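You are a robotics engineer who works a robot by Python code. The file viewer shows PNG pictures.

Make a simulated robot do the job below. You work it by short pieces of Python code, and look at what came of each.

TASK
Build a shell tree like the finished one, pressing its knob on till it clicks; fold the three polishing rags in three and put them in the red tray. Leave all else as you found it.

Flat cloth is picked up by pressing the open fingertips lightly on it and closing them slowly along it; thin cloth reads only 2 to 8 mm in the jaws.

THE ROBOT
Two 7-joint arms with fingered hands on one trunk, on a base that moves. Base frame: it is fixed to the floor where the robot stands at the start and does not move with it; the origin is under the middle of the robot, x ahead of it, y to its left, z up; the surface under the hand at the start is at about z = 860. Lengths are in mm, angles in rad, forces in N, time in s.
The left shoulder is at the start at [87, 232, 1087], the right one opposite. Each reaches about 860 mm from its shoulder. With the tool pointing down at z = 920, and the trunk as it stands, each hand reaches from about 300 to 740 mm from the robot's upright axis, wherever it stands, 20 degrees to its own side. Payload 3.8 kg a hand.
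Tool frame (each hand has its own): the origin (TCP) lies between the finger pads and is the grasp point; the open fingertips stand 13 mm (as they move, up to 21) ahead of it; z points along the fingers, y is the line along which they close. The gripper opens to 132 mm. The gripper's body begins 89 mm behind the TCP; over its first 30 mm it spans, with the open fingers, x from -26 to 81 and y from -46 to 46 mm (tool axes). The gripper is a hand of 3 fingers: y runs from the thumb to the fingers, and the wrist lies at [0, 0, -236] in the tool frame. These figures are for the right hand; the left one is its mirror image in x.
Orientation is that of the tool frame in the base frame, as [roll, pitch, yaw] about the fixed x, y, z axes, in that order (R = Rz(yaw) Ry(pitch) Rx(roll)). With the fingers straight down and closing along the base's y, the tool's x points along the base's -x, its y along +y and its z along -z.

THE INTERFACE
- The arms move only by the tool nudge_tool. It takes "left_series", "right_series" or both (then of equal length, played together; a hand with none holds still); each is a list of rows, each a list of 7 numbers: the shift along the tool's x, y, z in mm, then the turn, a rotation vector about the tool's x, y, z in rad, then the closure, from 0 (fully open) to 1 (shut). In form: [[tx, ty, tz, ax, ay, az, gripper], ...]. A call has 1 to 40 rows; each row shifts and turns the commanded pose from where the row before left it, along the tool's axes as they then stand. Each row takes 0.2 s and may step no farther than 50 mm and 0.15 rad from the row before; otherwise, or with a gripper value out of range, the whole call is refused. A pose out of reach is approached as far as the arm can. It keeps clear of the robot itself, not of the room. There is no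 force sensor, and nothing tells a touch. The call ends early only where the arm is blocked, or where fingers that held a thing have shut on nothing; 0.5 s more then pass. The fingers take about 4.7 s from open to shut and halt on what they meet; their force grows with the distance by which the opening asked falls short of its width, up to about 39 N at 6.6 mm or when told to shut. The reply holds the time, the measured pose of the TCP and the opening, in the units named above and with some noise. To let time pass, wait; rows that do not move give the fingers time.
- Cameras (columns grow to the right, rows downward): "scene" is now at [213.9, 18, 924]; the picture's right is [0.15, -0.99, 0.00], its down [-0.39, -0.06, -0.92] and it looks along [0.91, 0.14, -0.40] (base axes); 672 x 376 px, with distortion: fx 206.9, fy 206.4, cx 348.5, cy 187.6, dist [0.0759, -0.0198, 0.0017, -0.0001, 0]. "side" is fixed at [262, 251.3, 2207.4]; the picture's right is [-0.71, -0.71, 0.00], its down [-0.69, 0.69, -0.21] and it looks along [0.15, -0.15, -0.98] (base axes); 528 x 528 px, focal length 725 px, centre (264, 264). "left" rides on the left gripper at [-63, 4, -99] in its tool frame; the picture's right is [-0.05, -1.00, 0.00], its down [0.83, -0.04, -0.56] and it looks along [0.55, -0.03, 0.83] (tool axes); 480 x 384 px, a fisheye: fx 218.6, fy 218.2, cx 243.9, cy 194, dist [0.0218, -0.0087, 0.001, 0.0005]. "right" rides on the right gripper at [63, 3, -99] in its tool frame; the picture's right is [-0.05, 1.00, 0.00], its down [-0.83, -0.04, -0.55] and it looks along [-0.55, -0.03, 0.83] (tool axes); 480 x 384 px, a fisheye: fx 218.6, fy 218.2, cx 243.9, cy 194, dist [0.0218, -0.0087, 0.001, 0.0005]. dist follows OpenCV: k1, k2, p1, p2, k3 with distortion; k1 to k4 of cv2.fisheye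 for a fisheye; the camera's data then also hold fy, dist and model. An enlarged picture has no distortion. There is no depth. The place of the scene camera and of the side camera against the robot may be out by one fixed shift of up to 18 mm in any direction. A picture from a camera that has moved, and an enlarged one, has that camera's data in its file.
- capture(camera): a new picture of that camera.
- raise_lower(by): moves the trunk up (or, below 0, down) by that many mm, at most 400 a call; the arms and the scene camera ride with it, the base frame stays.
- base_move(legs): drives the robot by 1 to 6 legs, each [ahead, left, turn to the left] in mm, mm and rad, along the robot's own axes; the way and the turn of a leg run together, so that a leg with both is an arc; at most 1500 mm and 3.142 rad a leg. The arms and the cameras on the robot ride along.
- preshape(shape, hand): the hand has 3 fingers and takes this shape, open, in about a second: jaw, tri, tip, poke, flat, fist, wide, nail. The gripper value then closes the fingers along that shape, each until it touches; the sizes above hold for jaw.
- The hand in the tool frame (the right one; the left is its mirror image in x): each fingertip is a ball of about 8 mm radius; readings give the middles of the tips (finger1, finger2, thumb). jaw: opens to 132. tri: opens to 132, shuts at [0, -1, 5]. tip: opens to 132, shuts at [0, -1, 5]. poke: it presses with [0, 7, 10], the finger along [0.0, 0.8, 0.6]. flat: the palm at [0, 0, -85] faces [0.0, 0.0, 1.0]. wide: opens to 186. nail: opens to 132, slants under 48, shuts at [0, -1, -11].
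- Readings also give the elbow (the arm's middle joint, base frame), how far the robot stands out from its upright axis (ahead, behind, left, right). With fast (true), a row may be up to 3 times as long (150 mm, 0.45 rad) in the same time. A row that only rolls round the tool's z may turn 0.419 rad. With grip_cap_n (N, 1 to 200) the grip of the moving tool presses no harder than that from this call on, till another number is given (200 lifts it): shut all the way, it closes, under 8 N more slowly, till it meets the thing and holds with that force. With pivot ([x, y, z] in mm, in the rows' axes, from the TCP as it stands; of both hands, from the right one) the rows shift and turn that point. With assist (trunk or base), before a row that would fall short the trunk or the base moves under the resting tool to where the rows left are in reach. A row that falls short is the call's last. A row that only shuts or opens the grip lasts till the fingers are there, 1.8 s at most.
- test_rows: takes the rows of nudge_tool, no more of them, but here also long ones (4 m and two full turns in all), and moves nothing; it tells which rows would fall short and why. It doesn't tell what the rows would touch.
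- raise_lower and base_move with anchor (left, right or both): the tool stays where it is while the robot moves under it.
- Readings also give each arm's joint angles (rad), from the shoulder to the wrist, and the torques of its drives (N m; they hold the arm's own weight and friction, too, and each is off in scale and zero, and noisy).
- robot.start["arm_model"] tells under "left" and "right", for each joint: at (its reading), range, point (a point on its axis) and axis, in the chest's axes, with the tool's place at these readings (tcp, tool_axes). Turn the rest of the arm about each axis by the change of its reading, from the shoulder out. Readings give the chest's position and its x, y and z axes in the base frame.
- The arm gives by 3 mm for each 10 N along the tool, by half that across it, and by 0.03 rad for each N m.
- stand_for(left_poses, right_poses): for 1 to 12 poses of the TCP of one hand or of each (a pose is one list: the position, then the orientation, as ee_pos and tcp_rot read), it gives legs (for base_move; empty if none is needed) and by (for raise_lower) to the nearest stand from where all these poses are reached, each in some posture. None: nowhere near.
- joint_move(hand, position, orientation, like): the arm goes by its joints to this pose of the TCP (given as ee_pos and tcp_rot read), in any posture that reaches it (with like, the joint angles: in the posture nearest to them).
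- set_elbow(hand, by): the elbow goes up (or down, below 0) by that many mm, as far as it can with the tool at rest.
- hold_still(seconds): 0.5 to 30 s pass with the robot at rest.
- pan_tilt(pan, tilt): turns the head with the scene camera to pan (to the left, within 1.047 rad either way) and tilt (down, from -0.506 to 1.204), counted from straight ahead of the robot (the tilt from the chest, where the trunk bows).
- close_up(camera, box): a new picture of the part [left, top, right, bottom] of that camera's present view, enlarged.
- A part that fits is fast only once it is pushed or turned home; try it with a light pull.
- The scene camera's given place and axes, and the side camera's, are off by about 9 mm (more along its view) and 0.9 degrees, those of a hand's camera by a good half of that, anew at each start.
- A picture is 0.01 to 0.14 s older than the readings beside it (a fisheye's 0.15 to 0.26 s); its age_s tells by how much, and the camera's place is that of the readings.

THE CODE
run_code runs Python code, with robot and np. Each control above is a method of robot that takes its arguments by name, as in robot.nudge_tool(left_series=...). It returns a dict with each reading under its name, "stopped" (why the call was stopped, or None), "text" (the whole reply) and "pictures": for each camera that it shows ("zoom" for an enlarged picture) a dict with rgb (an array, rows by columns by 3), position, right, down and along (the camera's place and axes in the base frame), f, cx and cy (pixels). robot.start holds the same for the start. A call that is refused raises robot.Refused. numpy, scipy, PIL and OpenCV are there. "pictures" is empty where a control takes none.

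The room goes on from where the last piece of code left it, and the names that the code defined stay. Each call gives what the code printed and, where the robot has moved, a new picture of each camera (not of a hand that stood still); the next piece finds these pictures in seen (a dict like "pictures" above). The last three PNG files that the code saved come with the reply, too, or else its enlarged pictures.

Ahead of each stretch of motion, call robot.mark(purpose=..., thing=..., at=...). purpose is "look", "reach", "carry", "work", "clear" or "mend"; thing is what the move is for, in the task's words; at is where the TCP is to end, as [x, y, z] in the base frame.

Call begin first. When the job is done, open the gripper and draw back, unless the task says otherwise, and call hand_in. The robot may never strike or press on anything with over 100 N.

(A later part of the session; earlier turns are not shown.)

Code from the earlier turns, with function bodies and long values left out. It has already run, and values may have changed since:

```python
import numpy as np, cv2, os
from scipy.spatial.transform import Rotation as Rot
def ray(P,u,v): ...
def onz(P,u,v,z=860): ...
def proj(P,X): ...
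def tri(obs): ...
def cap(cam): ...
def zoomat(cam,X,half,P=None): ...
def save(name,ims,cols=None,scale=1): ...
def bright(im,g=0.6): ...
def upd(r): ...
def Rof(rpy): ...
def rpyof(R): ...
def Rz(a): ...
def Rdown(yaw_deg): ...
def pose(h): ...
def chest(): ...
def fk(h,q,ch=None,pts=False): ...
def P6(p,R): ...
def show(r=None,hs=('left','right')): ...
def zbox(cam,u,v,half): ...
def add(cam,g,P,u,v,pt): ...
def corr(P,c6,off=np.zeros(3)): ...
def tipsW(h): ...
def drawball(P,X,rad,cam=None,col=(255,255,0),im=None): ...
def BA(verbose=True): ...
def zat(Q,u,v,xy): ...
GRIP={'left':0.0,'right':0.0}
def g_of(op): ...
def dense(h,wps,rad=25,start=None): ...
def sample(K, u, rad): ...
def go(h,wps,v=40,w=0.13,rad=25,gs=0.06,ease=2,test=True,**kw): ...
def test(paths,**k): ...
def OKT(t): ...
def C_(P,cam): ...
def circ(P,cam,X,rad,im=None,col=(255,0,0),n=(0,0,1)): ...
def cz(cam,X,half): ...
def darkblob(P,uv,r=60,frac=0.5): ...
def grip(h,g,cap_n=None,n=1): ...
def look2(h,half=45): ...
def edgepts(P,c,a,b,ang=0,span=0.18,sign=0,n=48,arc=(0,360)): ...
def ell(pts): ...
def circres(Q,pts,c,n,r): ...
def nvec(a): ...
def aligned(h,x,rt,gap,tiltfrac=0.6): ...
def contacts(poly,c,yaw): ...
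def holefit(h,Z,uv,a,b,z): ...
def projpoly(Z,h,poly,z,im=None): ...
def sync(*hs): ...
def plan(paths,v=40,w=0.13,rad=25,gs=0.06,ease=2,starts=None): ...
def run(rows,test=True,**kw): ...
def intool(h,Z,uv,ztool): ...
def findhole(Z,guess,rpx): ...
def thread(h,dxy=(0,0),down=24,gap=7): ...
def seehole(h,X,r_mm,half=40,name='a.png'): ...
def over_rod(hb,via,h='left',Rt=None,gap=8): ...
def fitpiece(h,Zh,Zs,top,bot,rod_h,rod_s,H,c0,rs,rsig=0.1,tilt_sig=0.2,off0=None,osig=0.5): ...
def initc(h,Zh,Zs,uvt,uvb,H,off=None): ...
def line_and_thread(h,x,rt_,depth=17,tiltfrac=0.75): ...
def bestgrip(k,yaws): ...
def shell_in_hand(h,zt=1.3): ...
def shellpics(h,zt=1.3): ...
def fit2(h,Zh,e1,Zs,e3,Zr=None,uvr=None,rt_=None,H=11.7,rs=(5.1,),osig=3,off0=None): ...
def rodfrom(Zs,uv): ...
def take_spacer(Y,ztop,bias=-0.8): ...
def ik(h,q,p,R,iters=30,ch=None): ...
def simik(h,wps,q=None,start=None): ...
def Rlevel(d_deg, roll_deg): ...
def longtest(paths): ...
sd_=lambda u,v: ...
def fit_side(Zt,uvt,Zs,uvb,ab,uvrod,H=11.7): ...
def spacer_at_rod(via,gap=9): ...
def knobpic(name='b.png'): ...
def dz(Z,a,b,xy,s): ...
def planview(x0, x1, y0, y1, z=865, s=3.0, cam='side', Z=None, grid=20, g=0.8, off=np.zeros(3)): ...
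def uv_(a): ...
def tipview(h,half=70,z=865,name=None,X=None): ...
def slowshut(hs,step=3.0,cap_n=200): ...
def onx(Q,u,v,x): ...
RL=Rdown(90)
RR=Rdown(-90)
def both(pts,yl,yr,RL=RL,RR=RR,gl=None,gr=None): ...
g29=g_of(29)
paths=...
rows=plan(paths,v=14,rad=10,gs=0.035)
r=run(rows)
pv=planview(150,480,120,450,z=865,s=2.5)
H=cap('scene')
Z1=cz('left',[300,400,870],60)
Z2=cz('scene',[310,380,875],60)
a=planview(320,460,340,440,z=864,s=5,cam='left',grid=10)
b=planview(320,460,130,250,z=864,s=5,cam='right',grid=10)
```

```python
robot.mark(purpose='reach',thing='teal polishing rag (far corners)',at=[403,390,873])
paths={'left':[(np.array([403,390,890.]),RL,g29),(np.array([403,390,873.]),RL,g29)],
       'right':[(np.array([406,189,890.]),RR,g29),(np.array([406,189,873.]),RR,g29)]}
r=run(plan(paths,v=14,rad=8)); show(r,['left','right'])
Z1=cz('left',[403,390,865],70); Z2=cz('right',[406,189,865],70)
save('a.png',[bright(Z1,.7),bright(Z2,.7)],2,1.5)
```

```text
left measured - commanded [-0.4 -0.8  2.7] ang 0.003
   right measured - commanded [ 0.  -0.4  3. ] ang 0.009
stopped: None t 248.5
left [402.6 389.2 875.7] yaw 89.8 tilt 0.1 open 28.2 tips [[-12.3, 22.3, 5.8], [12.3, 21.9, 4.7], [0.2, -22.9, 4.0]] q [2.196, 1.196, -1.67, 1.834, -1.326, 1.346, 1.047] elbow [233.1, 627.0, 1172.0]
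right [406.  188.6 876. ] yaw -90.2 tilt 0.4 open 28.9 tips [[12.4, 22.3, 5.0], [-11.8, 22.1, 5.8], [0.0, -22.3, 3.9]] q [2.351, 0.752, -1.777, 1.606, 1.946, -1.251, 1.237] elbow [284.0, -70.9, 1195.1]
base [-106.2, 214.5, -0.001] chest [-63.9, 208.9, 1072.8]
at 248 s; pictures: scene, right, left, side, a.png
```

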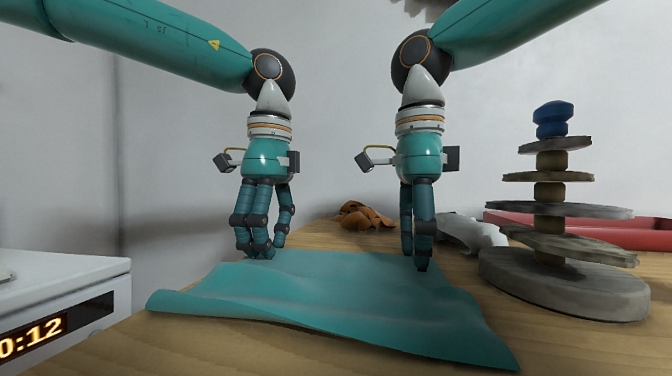

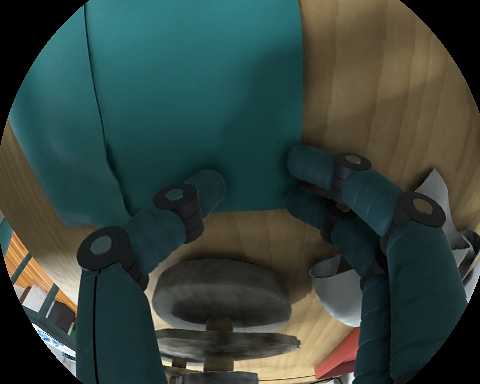

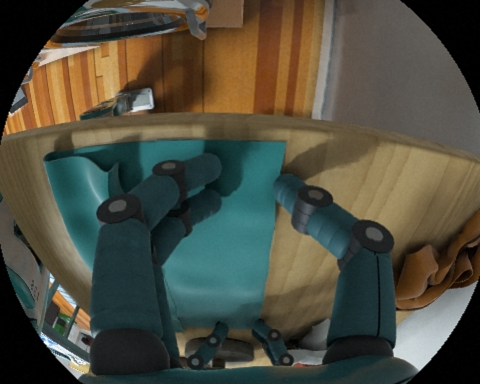

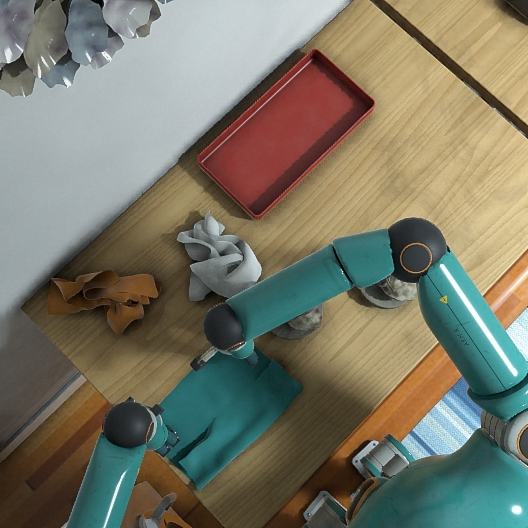

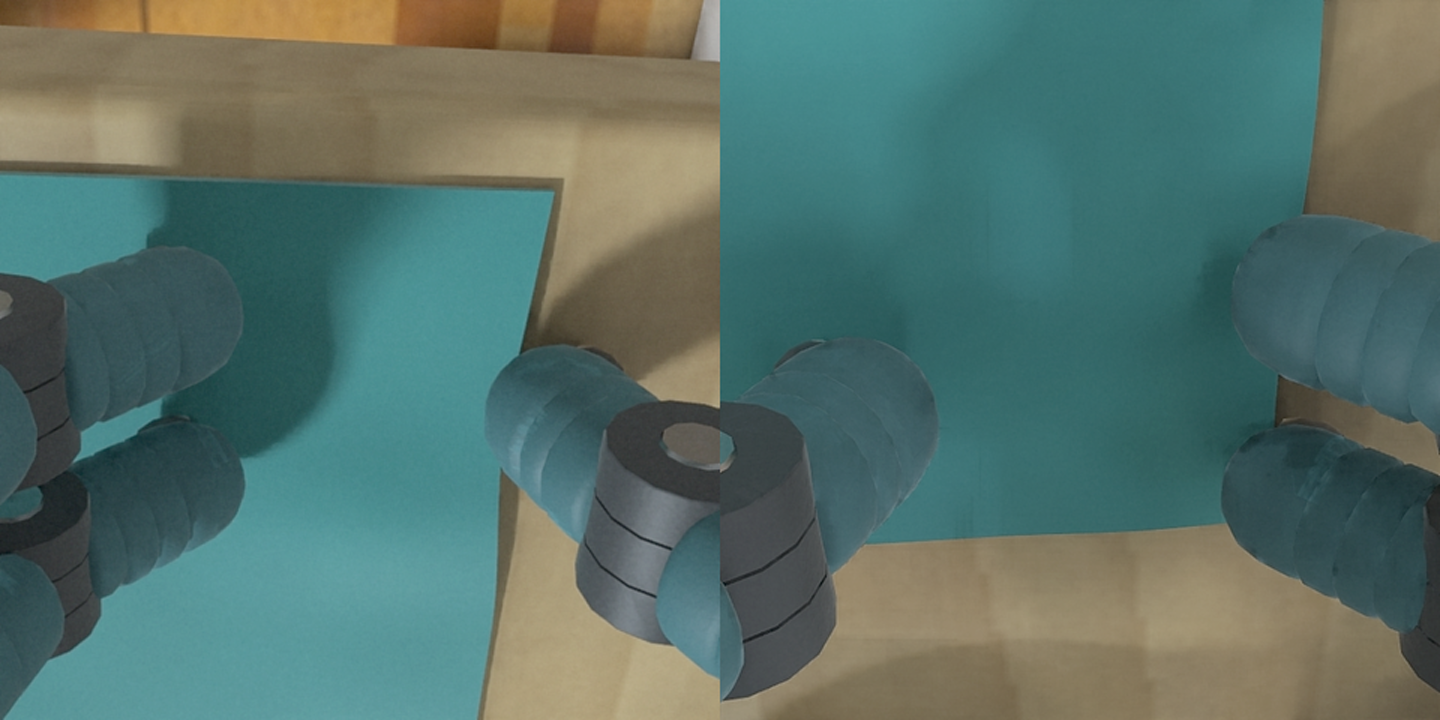

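```python
robot.mark(purpose='work',thing='teal polishing rag (second fold)',at=[300,390,890])
r=slowshut(['left','right'],3.0,20); show(r,['left','right'])
Z1=cz('left',[403,390,865],70); Z2=cz('right',[406,189,865],70)
Z3=cz('scene',[403,390,875],30); Z4=cz('scene',[406,189,875],30)
save('a.png',[bright(Z1,.7),bright(Z2,.7),bright(Z3,.7),bright(Z4,.7)],2,1.3)
```

```text
left measured - commanded [-0.8 -0.7  1.2] ang 0.004
   right measured - commanded [-0.1  0.   3.5] ang 0.009
stopped: None t 252.1
left [402.2 389.3 874.2] yaw 89.8 tilt 0.1 open 6.5 tips [[-12.3, 7.9, 3.7], [11.4, 7.8, 3.8], [0.7, -6.7, 1.1]] q [2.194, 1.197, -1.67, 1.836, -1.328, 1.342, 1.049] elbow [232.9, 628.0, 1171.0]
right [405.9 189.  876.5] yaw -90.2 tilt 0.4 open 0.0 tips [[12.0, 4.0, 6.1], [-12.6, 2.9, 6.1], [-0.6, -4.9, 5.5]] q [2.353, 0.752, -1.777, 1.606, 1.948, -1.251, 1.237] elbow [284.0, -70.9, 1195.1]
base [-106.2, 214.5, -0.001] chest [-63.8, 208.9, 1072.7]
at 252 s; pictures: scene, right, left, side, a.png
```

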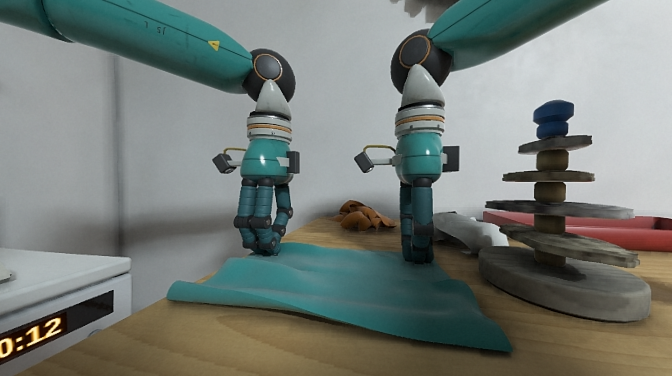

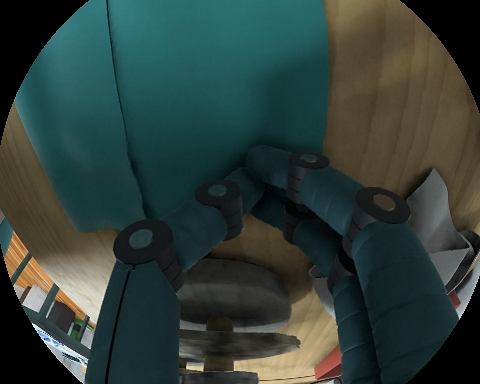

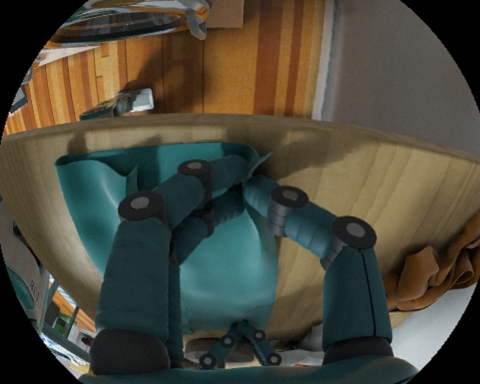

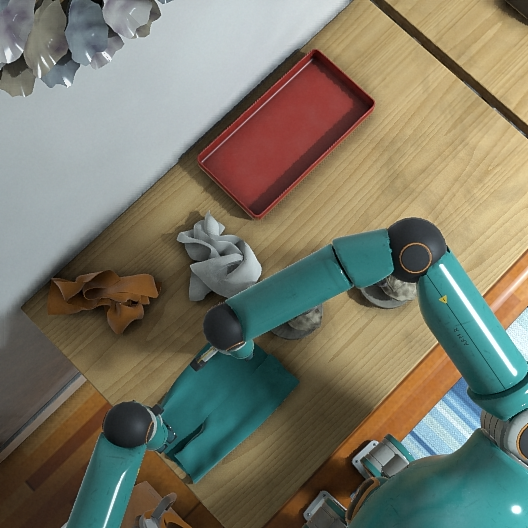

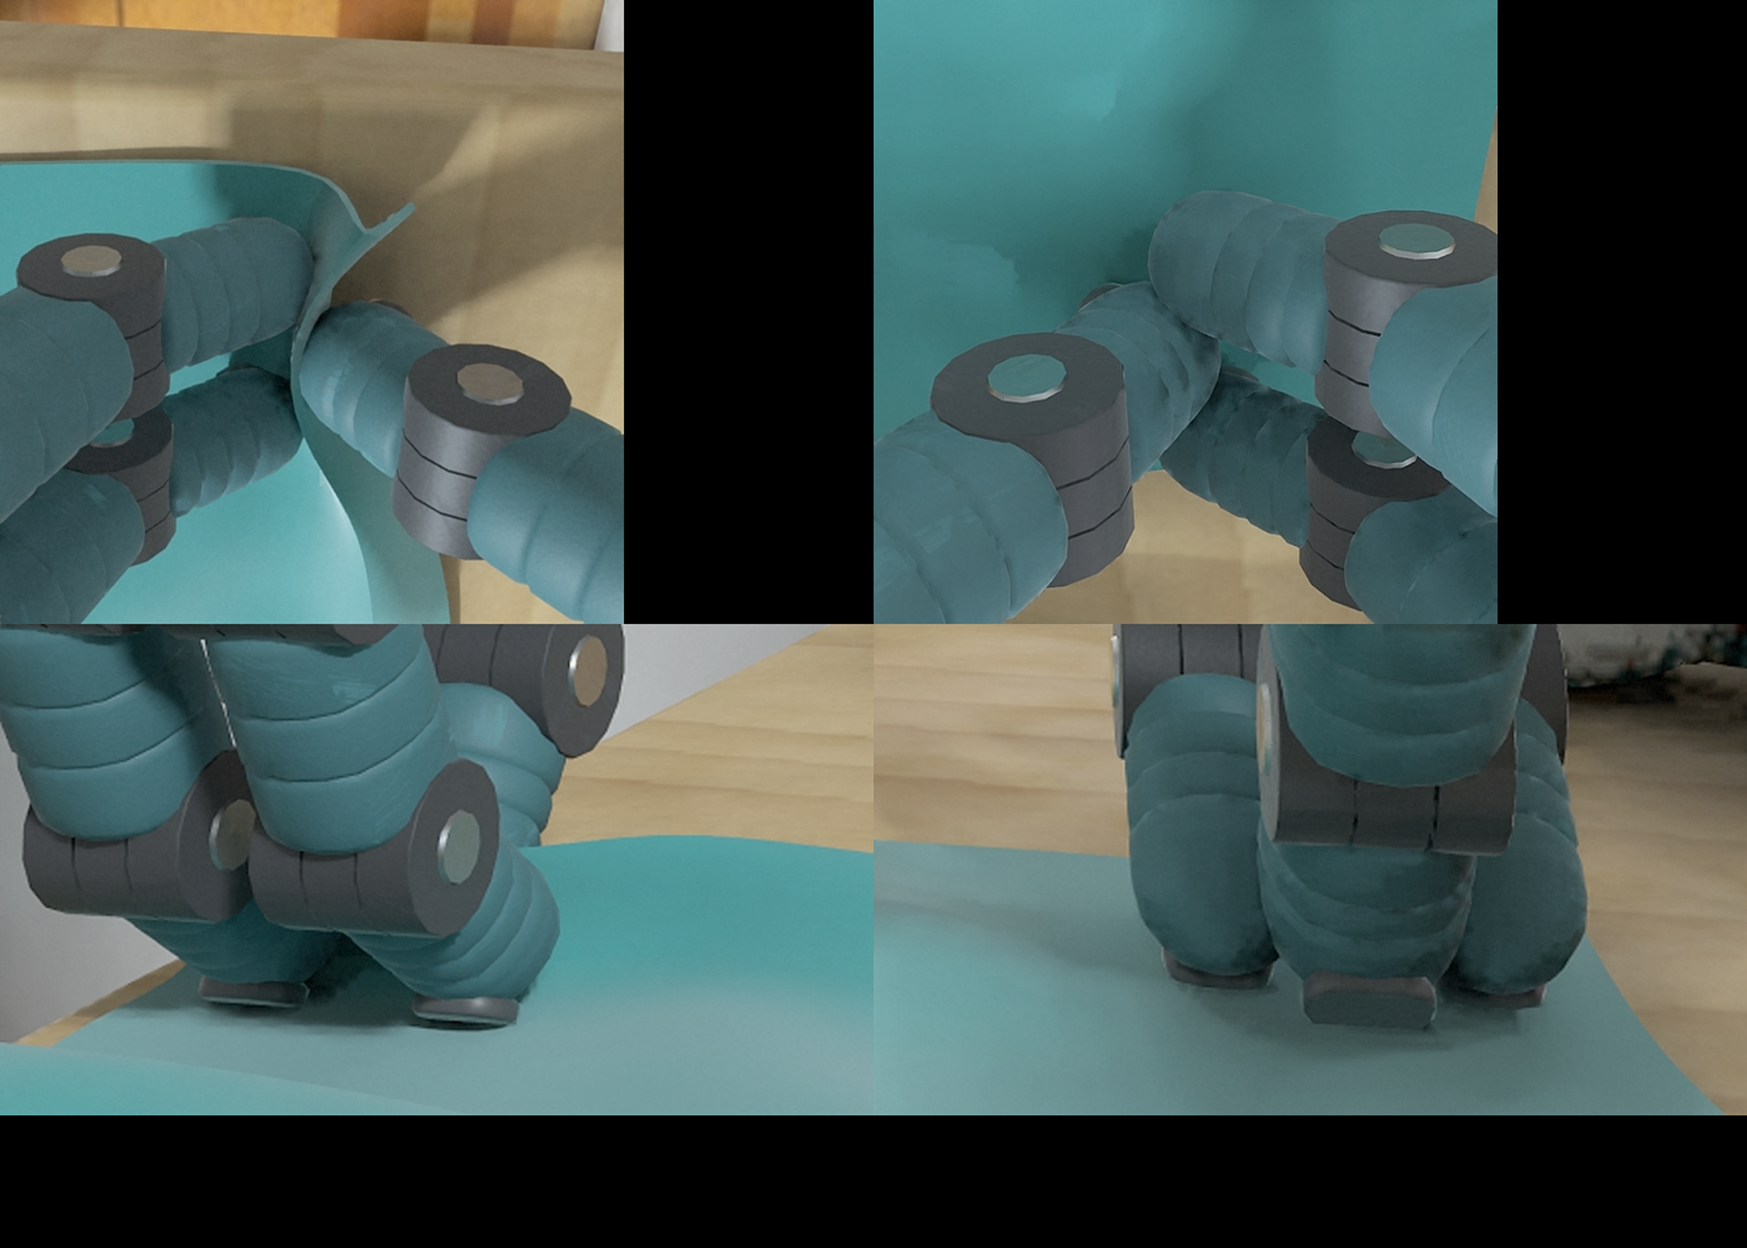

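```python
b=planview(320,470,130,280,z=864,s=4,cam='right',grid=10)
robot.mark(purpose='mend',thing='teal polishing rag (right far corner, missed pinch)',at=[406,189,874.5])
g38=g_of(38)
r=go('right',[(np.array([406,189,882.]),RR,1),(np.array([406,189,883.]),RR,g38),(np.array([406,189,874.5]),RR,g38)],v=8,rad=2,gs=0.045,ease=1); show(r,['right'])
Z2=cz('right',[406,189,865],70);Z4=cz('scene',[406,189,875],30)
save('a.png',[b,bright(Z2,.7),bright(Z4,.7)],3,0.95)
```

```text
right measured - commanded [-0.2 -0.5  1.7] ang 0.008
stopped: None t 256.3
right [405.8 188.5 876.2] yaw -90.2 tilt 0.4 open 37.7 tips [[11.5, 27.0, 4.9], [-12.3, 26.9, 4.8], [-0.1, -27.5, 4.3]] q [2.347, 0.754, -1.772, 1.607, 1.943, -1.255, 1.239] elbow [284.0, -72.0, 1194.9]
base [-106.1, 214.5, -0.001] chest [-63.6, 208.9, 1072.7]
at 256 s; pictures: scene, right, side, a.png
```

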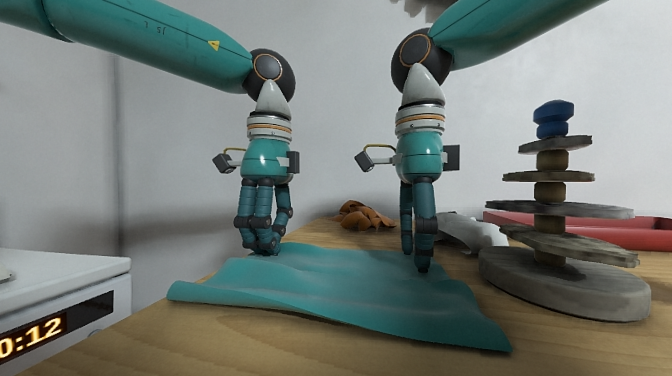

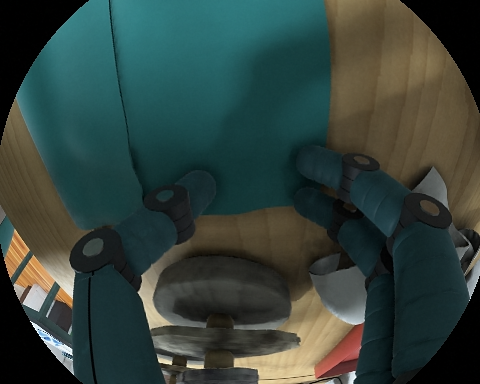

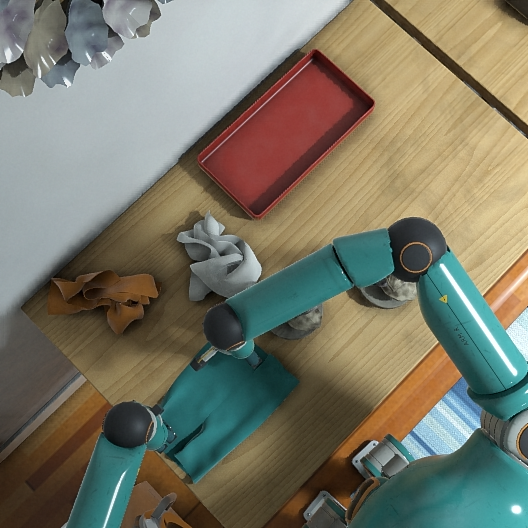

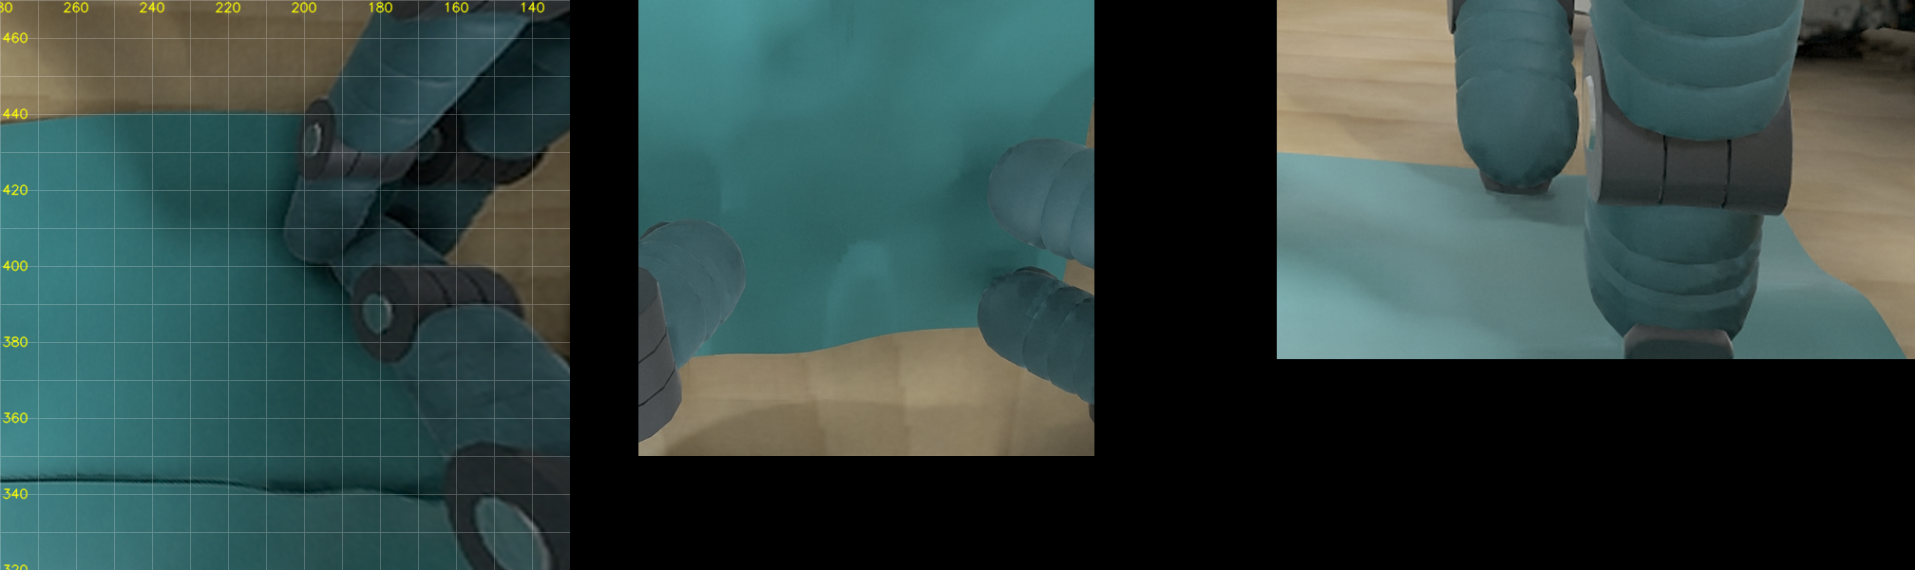

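```python
def closeto(hs,op,step=2.0,cap_n=20):
    g1=g_of(op) if op>0 else 1.0
    n=int(np.ceil(max((g1-GRIP[h])*132 for h in hs)/step))
    rows={h:[[0,0,0,0,0,0,float(g)] for g in np.linspace(GRIP[h],g1,n+1)[1:]] for h in hs}
    return run(rows,test=False,grip_cap_n=cap_n)
robot.mark(purpose='work',thing='teal polishing rag (pinch right far corner)',at=[406,189,874.5])
r=closeto(['right'],16,3.0); show(r,['right'])
Z2=cz('right',[406,189,865],70);Z4=cz('scene',[406,189,875],30)
save('a.png',[bright(Z2,.7),bright(Z4,.7)],2,1.3)
```

```text
STOP: stopped in row 8 (right hand): the held thing left the tool; the commanded pose is now the measured one stands out: [560.0, 280.0, 500.0, 350.0]
chest position: [-63.4, 208.9, 1072.6]
chest axes: [[0.8916, 0.0012, -0.4528], [-0.0013, 1.0, 0.0], [0.4528, 0.0006, 0.8916]]
head pan, tilt: [0.19, 0.002]
stopped in row 8 (right hand): the held thing left the tool; the commanded pose is now the measured one
stopped: stopped in row 8 (right hand): the held thing left the tool; the commanded pose is now the measured one t 259.5
right [405.7 188.6 876. ] yaw -90.2 tilt 0.3 open 15.6 tips [[12.4, 16.0, 5.1], [-11.8, 15.2, 5.0], [-0.1, -16.8, 4.2]] q [2.347, 0.754, -1.772, 1.607, 1.944, -1.255, 1.239] elbow [284.0, -72.0, 1194.0]
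base [-106.1, 214.5, -0.001] chest [-63.4, 208.9, 1072.6]
at 260 s; pictures: scene, right, side, a.png
```

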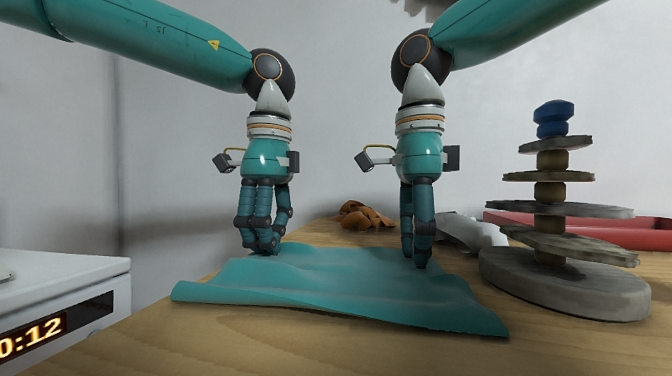

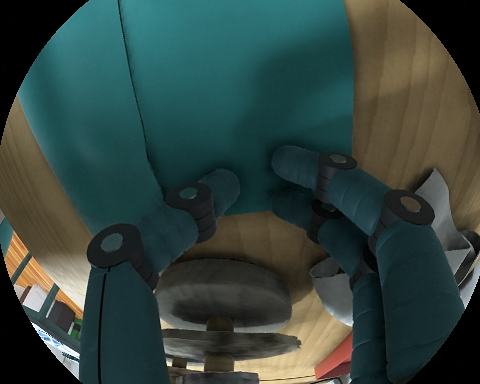

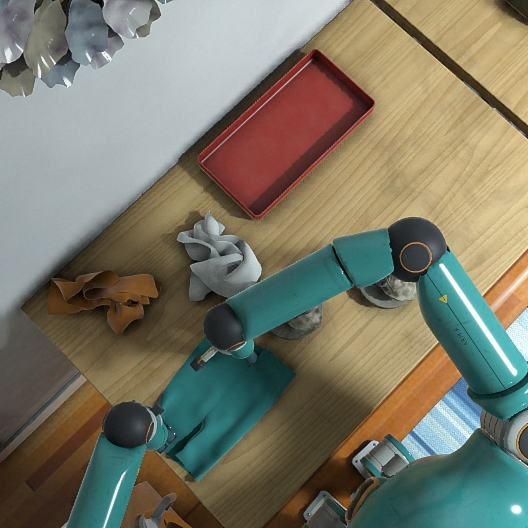

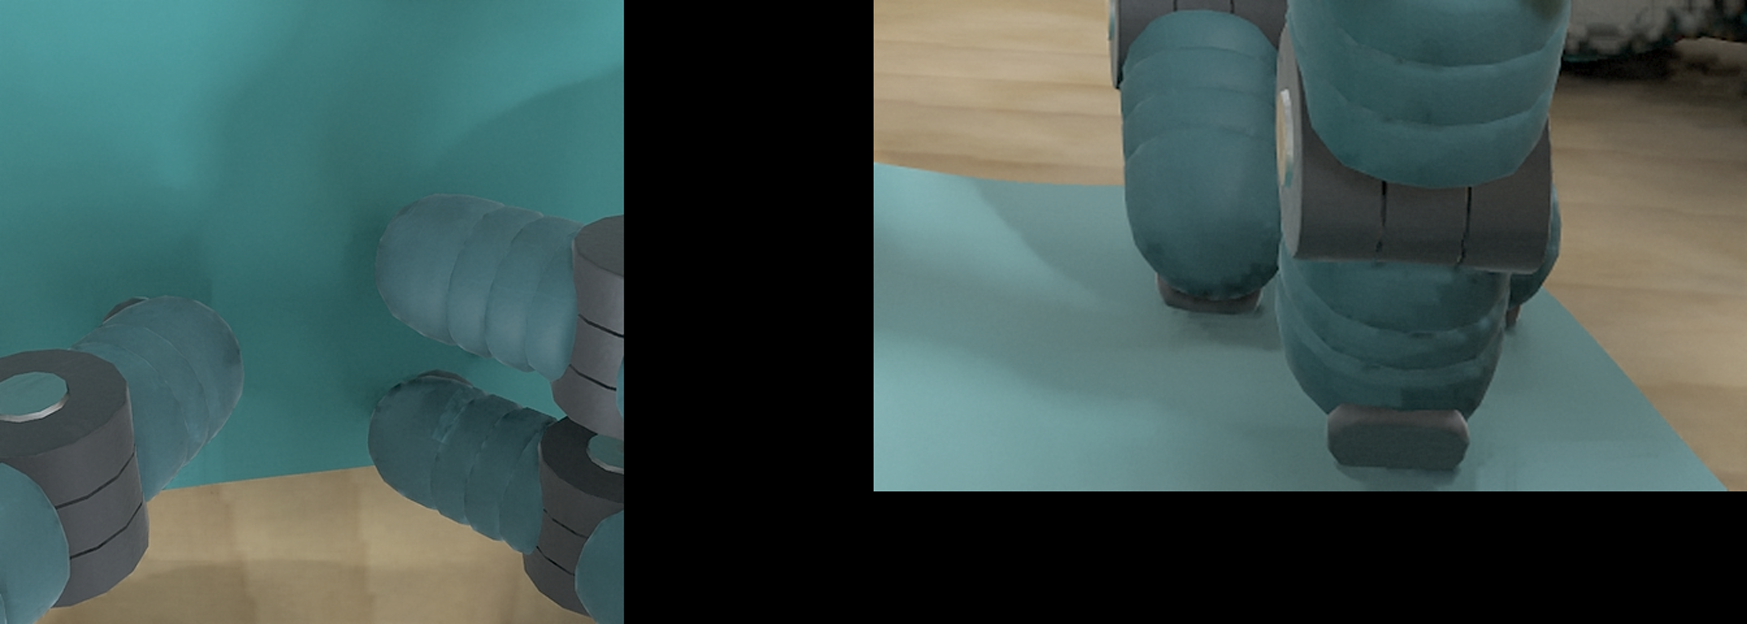

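```python
b=planview(330,480,130,300,z=864,s=4,cam='right',grid=10)
pv=planview(200,480,120,450,z=865,s=2.2)
save('a.png',[b,pv],2,1)
```

```text
at 260 s; pictures: a.png
```

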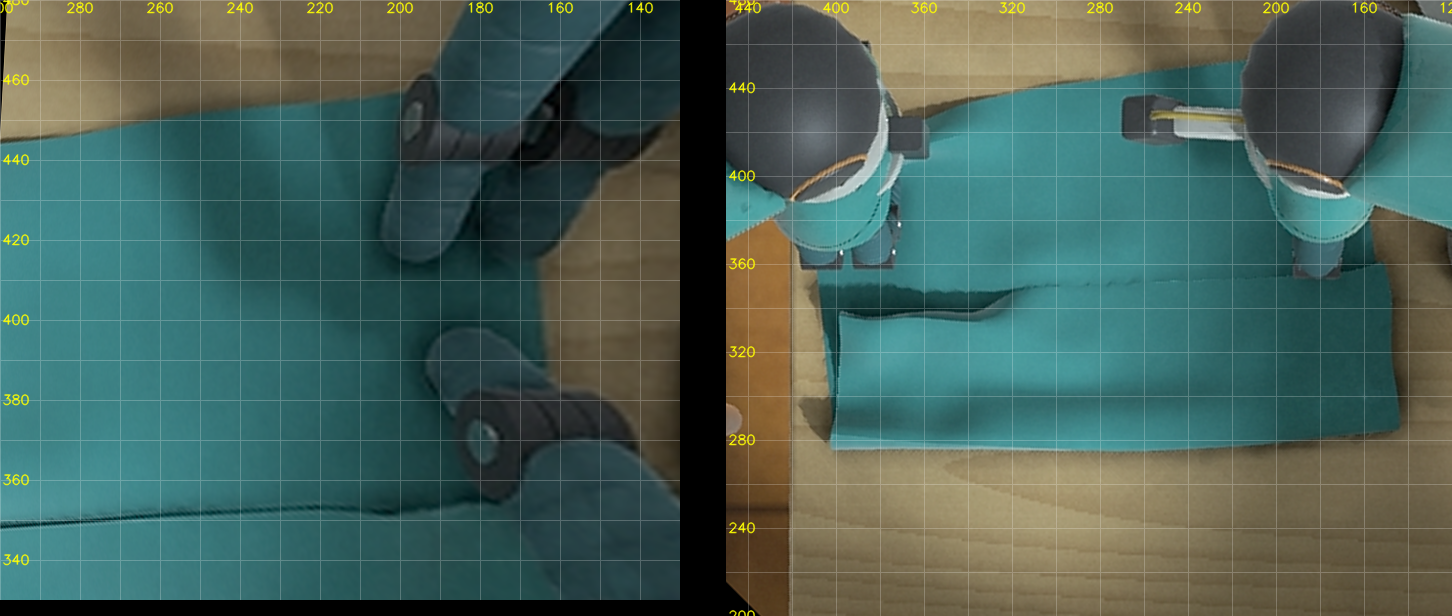

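```python
b=planview(400,640,20,260,z=866,s=3,cam='right',grid=20)
pv=planview(400,640,20,260,z=866,s=3)
save('a.png',[b,pv],2,1)
```

```text
at 260 s; pictures: a.png
```

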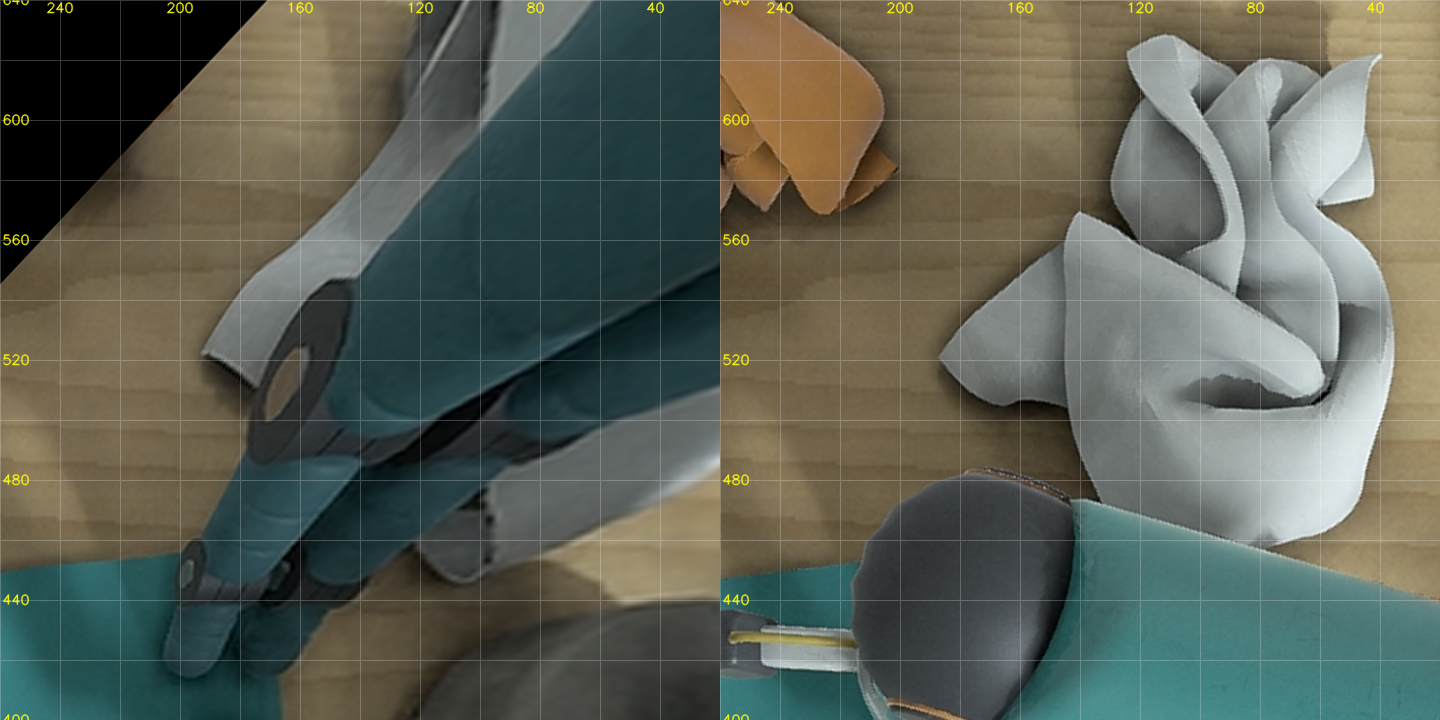

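```python
def Rtilt(yaw,lean):  # lean>0: the two fingers stand lower than the thumb
    R=Rdown(yaw); return R@Rot.from_rotvec([np.radians(lean),0,0]).as_matrix()
Rt=Rtilt(-83,4.5); print(Rt@np.array([0,22,5]),Rt@np.array([0,-22,5]))
robot.mark(purpose='mend',thing='teal polishing rag (right far corner, missed pinch)',at=[440,191,873])
GRIP['right']=g_of(15.6)
r=go('right',[(np.array([407,189,886.]),RR,GRIP['right']),(np.array([440,191,888.]),Rt,g29),(np.array([440,191,873.]),Rt,g29)],v=12,rad=6,gs=0.04,ease=1); show(r,['right'])
Z2=cz('right',[440,191,865],70);Z4=cz('scene',[440,191,875],25)
save('a.png',[bright(Z2,.7),bright(Z4,.7)],2,1.3)
```

```text
[21.4  2.6 -6.7] [-22.2  -2.7  -3.3]
   right measured - commanded [0.9 0.  2.8] ang 0.007
stopped: None t 261.2
right [440.9 191.  875.8] yaw -82.8 tilt 4.2 open 29.2 tips [[11.3, 21.0, 4.8], [-11.6, 20.3, 5.2], [-0.9, -24.2, 4.4]] q [2.278, 0.67, -1.717, 1.339, 2.002, -1.381, 0.935] elbow [294.9, -50.0, 1170.0]
base [-106.1, 214.5, -0.001] chest [-63.7, 208.8, 1072.7]
at 261 s; pictures: scene, right, side, a.png
```

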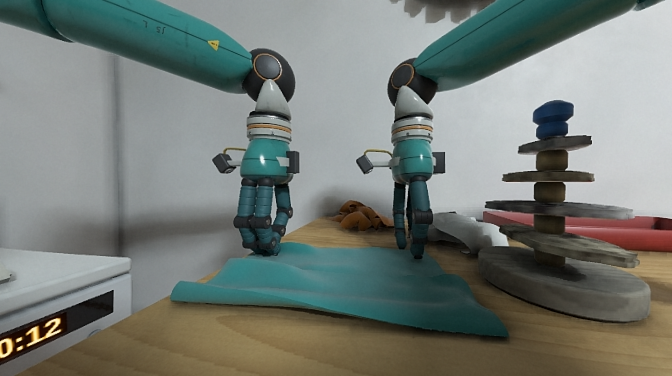

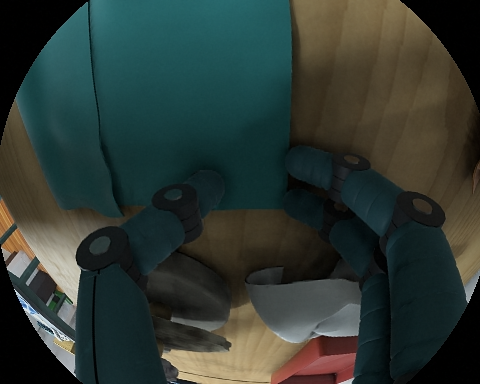

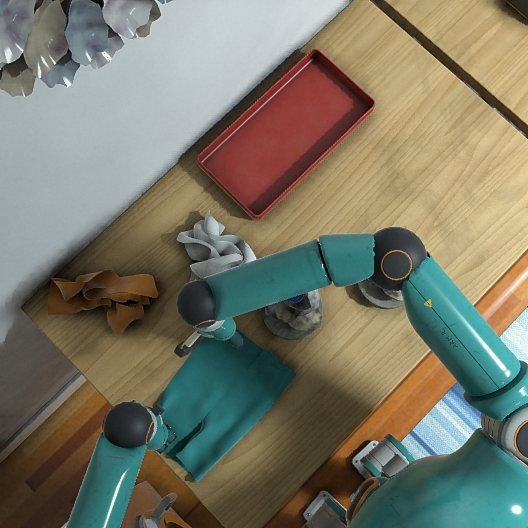

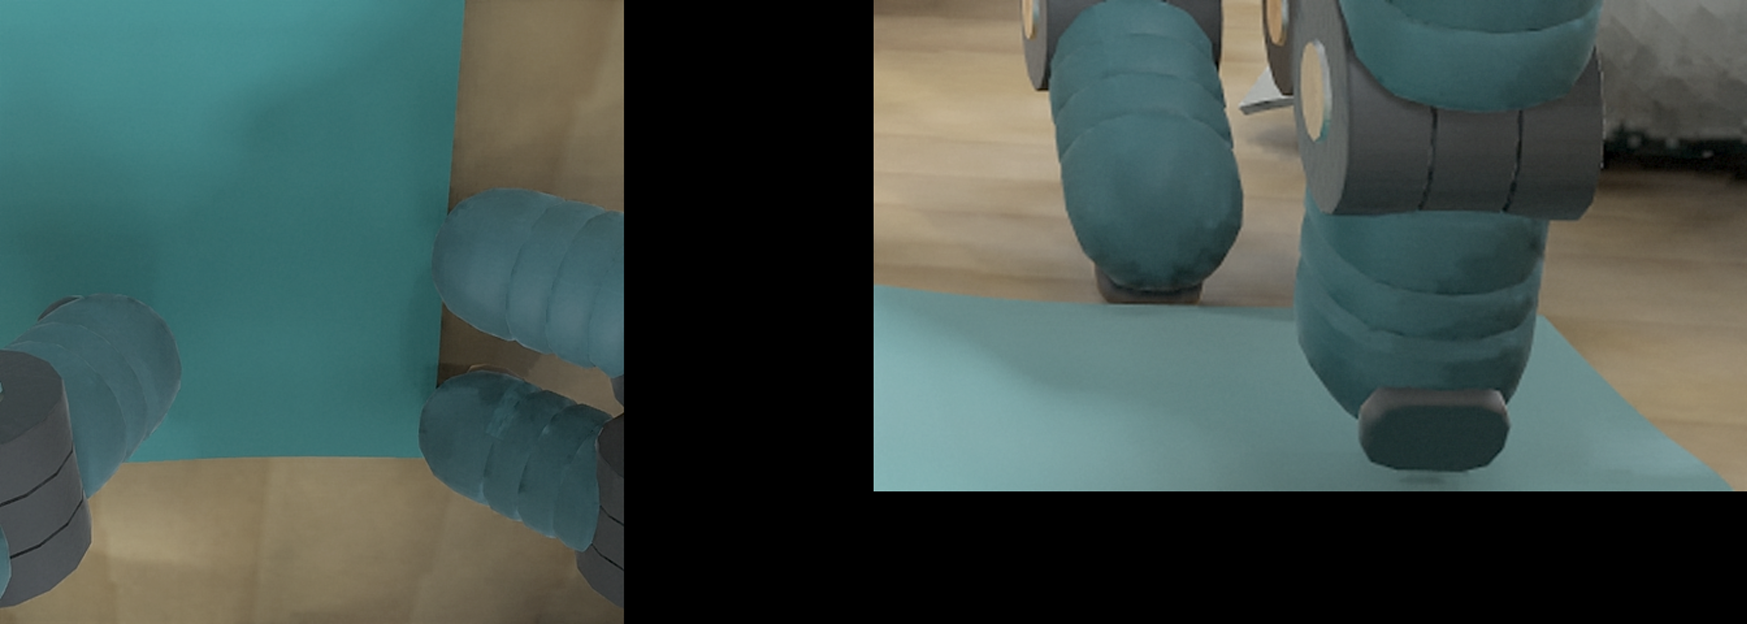

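```python
robot.mark(purpose='work',thing='teal polishing rag (pinch right far corner)',at=[440,191,873])
r=slowshut(['right'],3.0,20); show(r,['right'])
Z2=cz('right',[440,191,865],70);Z4=cz('scene',[440,191,875],25)
save('a.png',[bright(Z2,.7),bright(Z4,.7)],2,1.3)
```

```text
right measured - commanded [0.7 0.3 1.3] ang 0.005
stopped: None t 264.7
right [440.7 191.3 874.3] yaw -82.9 tilt 4.3 open 0.0 tips [[11.6, 1.0, 4.4], [-12.9, 1.2, 4.7], [0.2, -2.0, 2.8]] q [2.276, 0.668, -1.717, 1.339, 2.004, -1.379, 0.935] elbow [295.0, -49.9, 1169.2]
base [-106.1, 214.5, -0.001] chest [-63.4, 208.9, 1072.6]
at 265 s; pictures: scene, right, side, a.png
```

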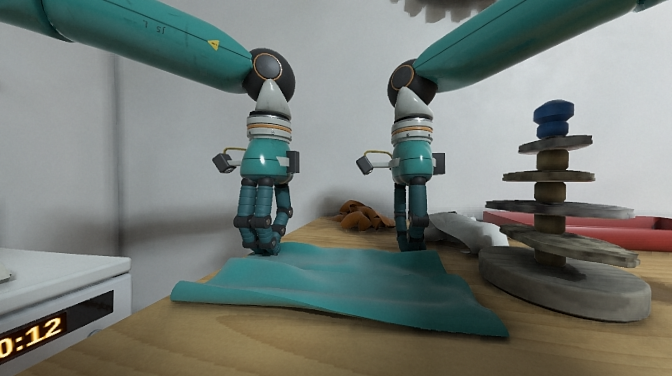

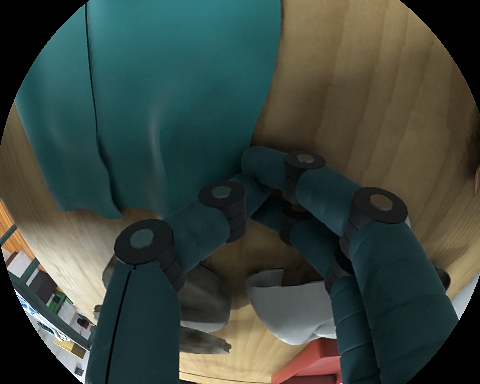

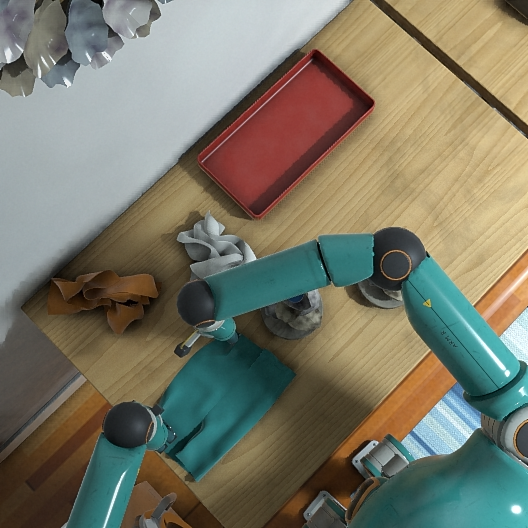

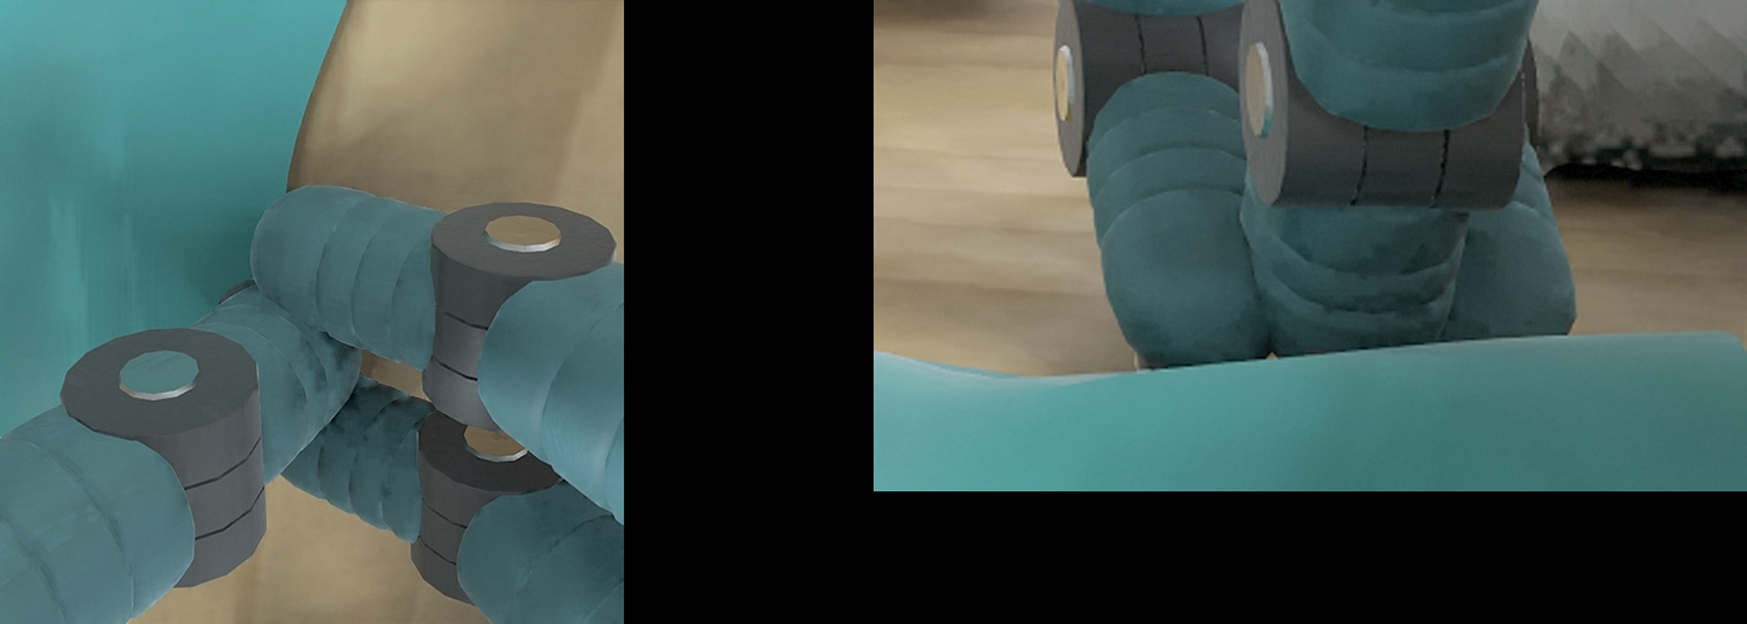

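```python
Rt=Rtilt(-83,2.0)
robot.mark(purpose='mend',thing='teal polishing rag (right far corner, missed pinch)',at=[436,191,870])
r=go('right',[(np.array([440,191,883.]),Rt,1),(np.array([436,191,886.]),Rt,g29)],v=8,rad=2,gs=0.045,ease=1); show(r,['right'])
b=planview(360,490,130,270,z=864,s=5,cam='right',grid=10)
Z4=cz('scene',[430,191,875],35)
save('a.png',[b,bright(Z4,.7)],2,1.2)
print(tipsW('right'))
```

```text
stopped: None t 268.1
right [436.3 191.  885.7] yaw -82.9 tilt 2.1 open 28.6 tips [[12.1, 22.9, 4.8], [-12.0, 22.2, 5.1], [-0.4, -24.0, 3.9]] q [2.302, 0.703, -1.712, 1.41, 1.979, -1.358, 0.981] elbow [291.1, -59.1, 1178.9]
base [-106.1, 214.5, -0.001] chest [-63.4, 208.8, 1072.6]
[array([457.3, 205.8, 880.1]), array([459.6, 181.8, 879.8]), array([412.4, 187.6, 882.7])]
at 268 s; pictures: scene, right, side, a.png
```

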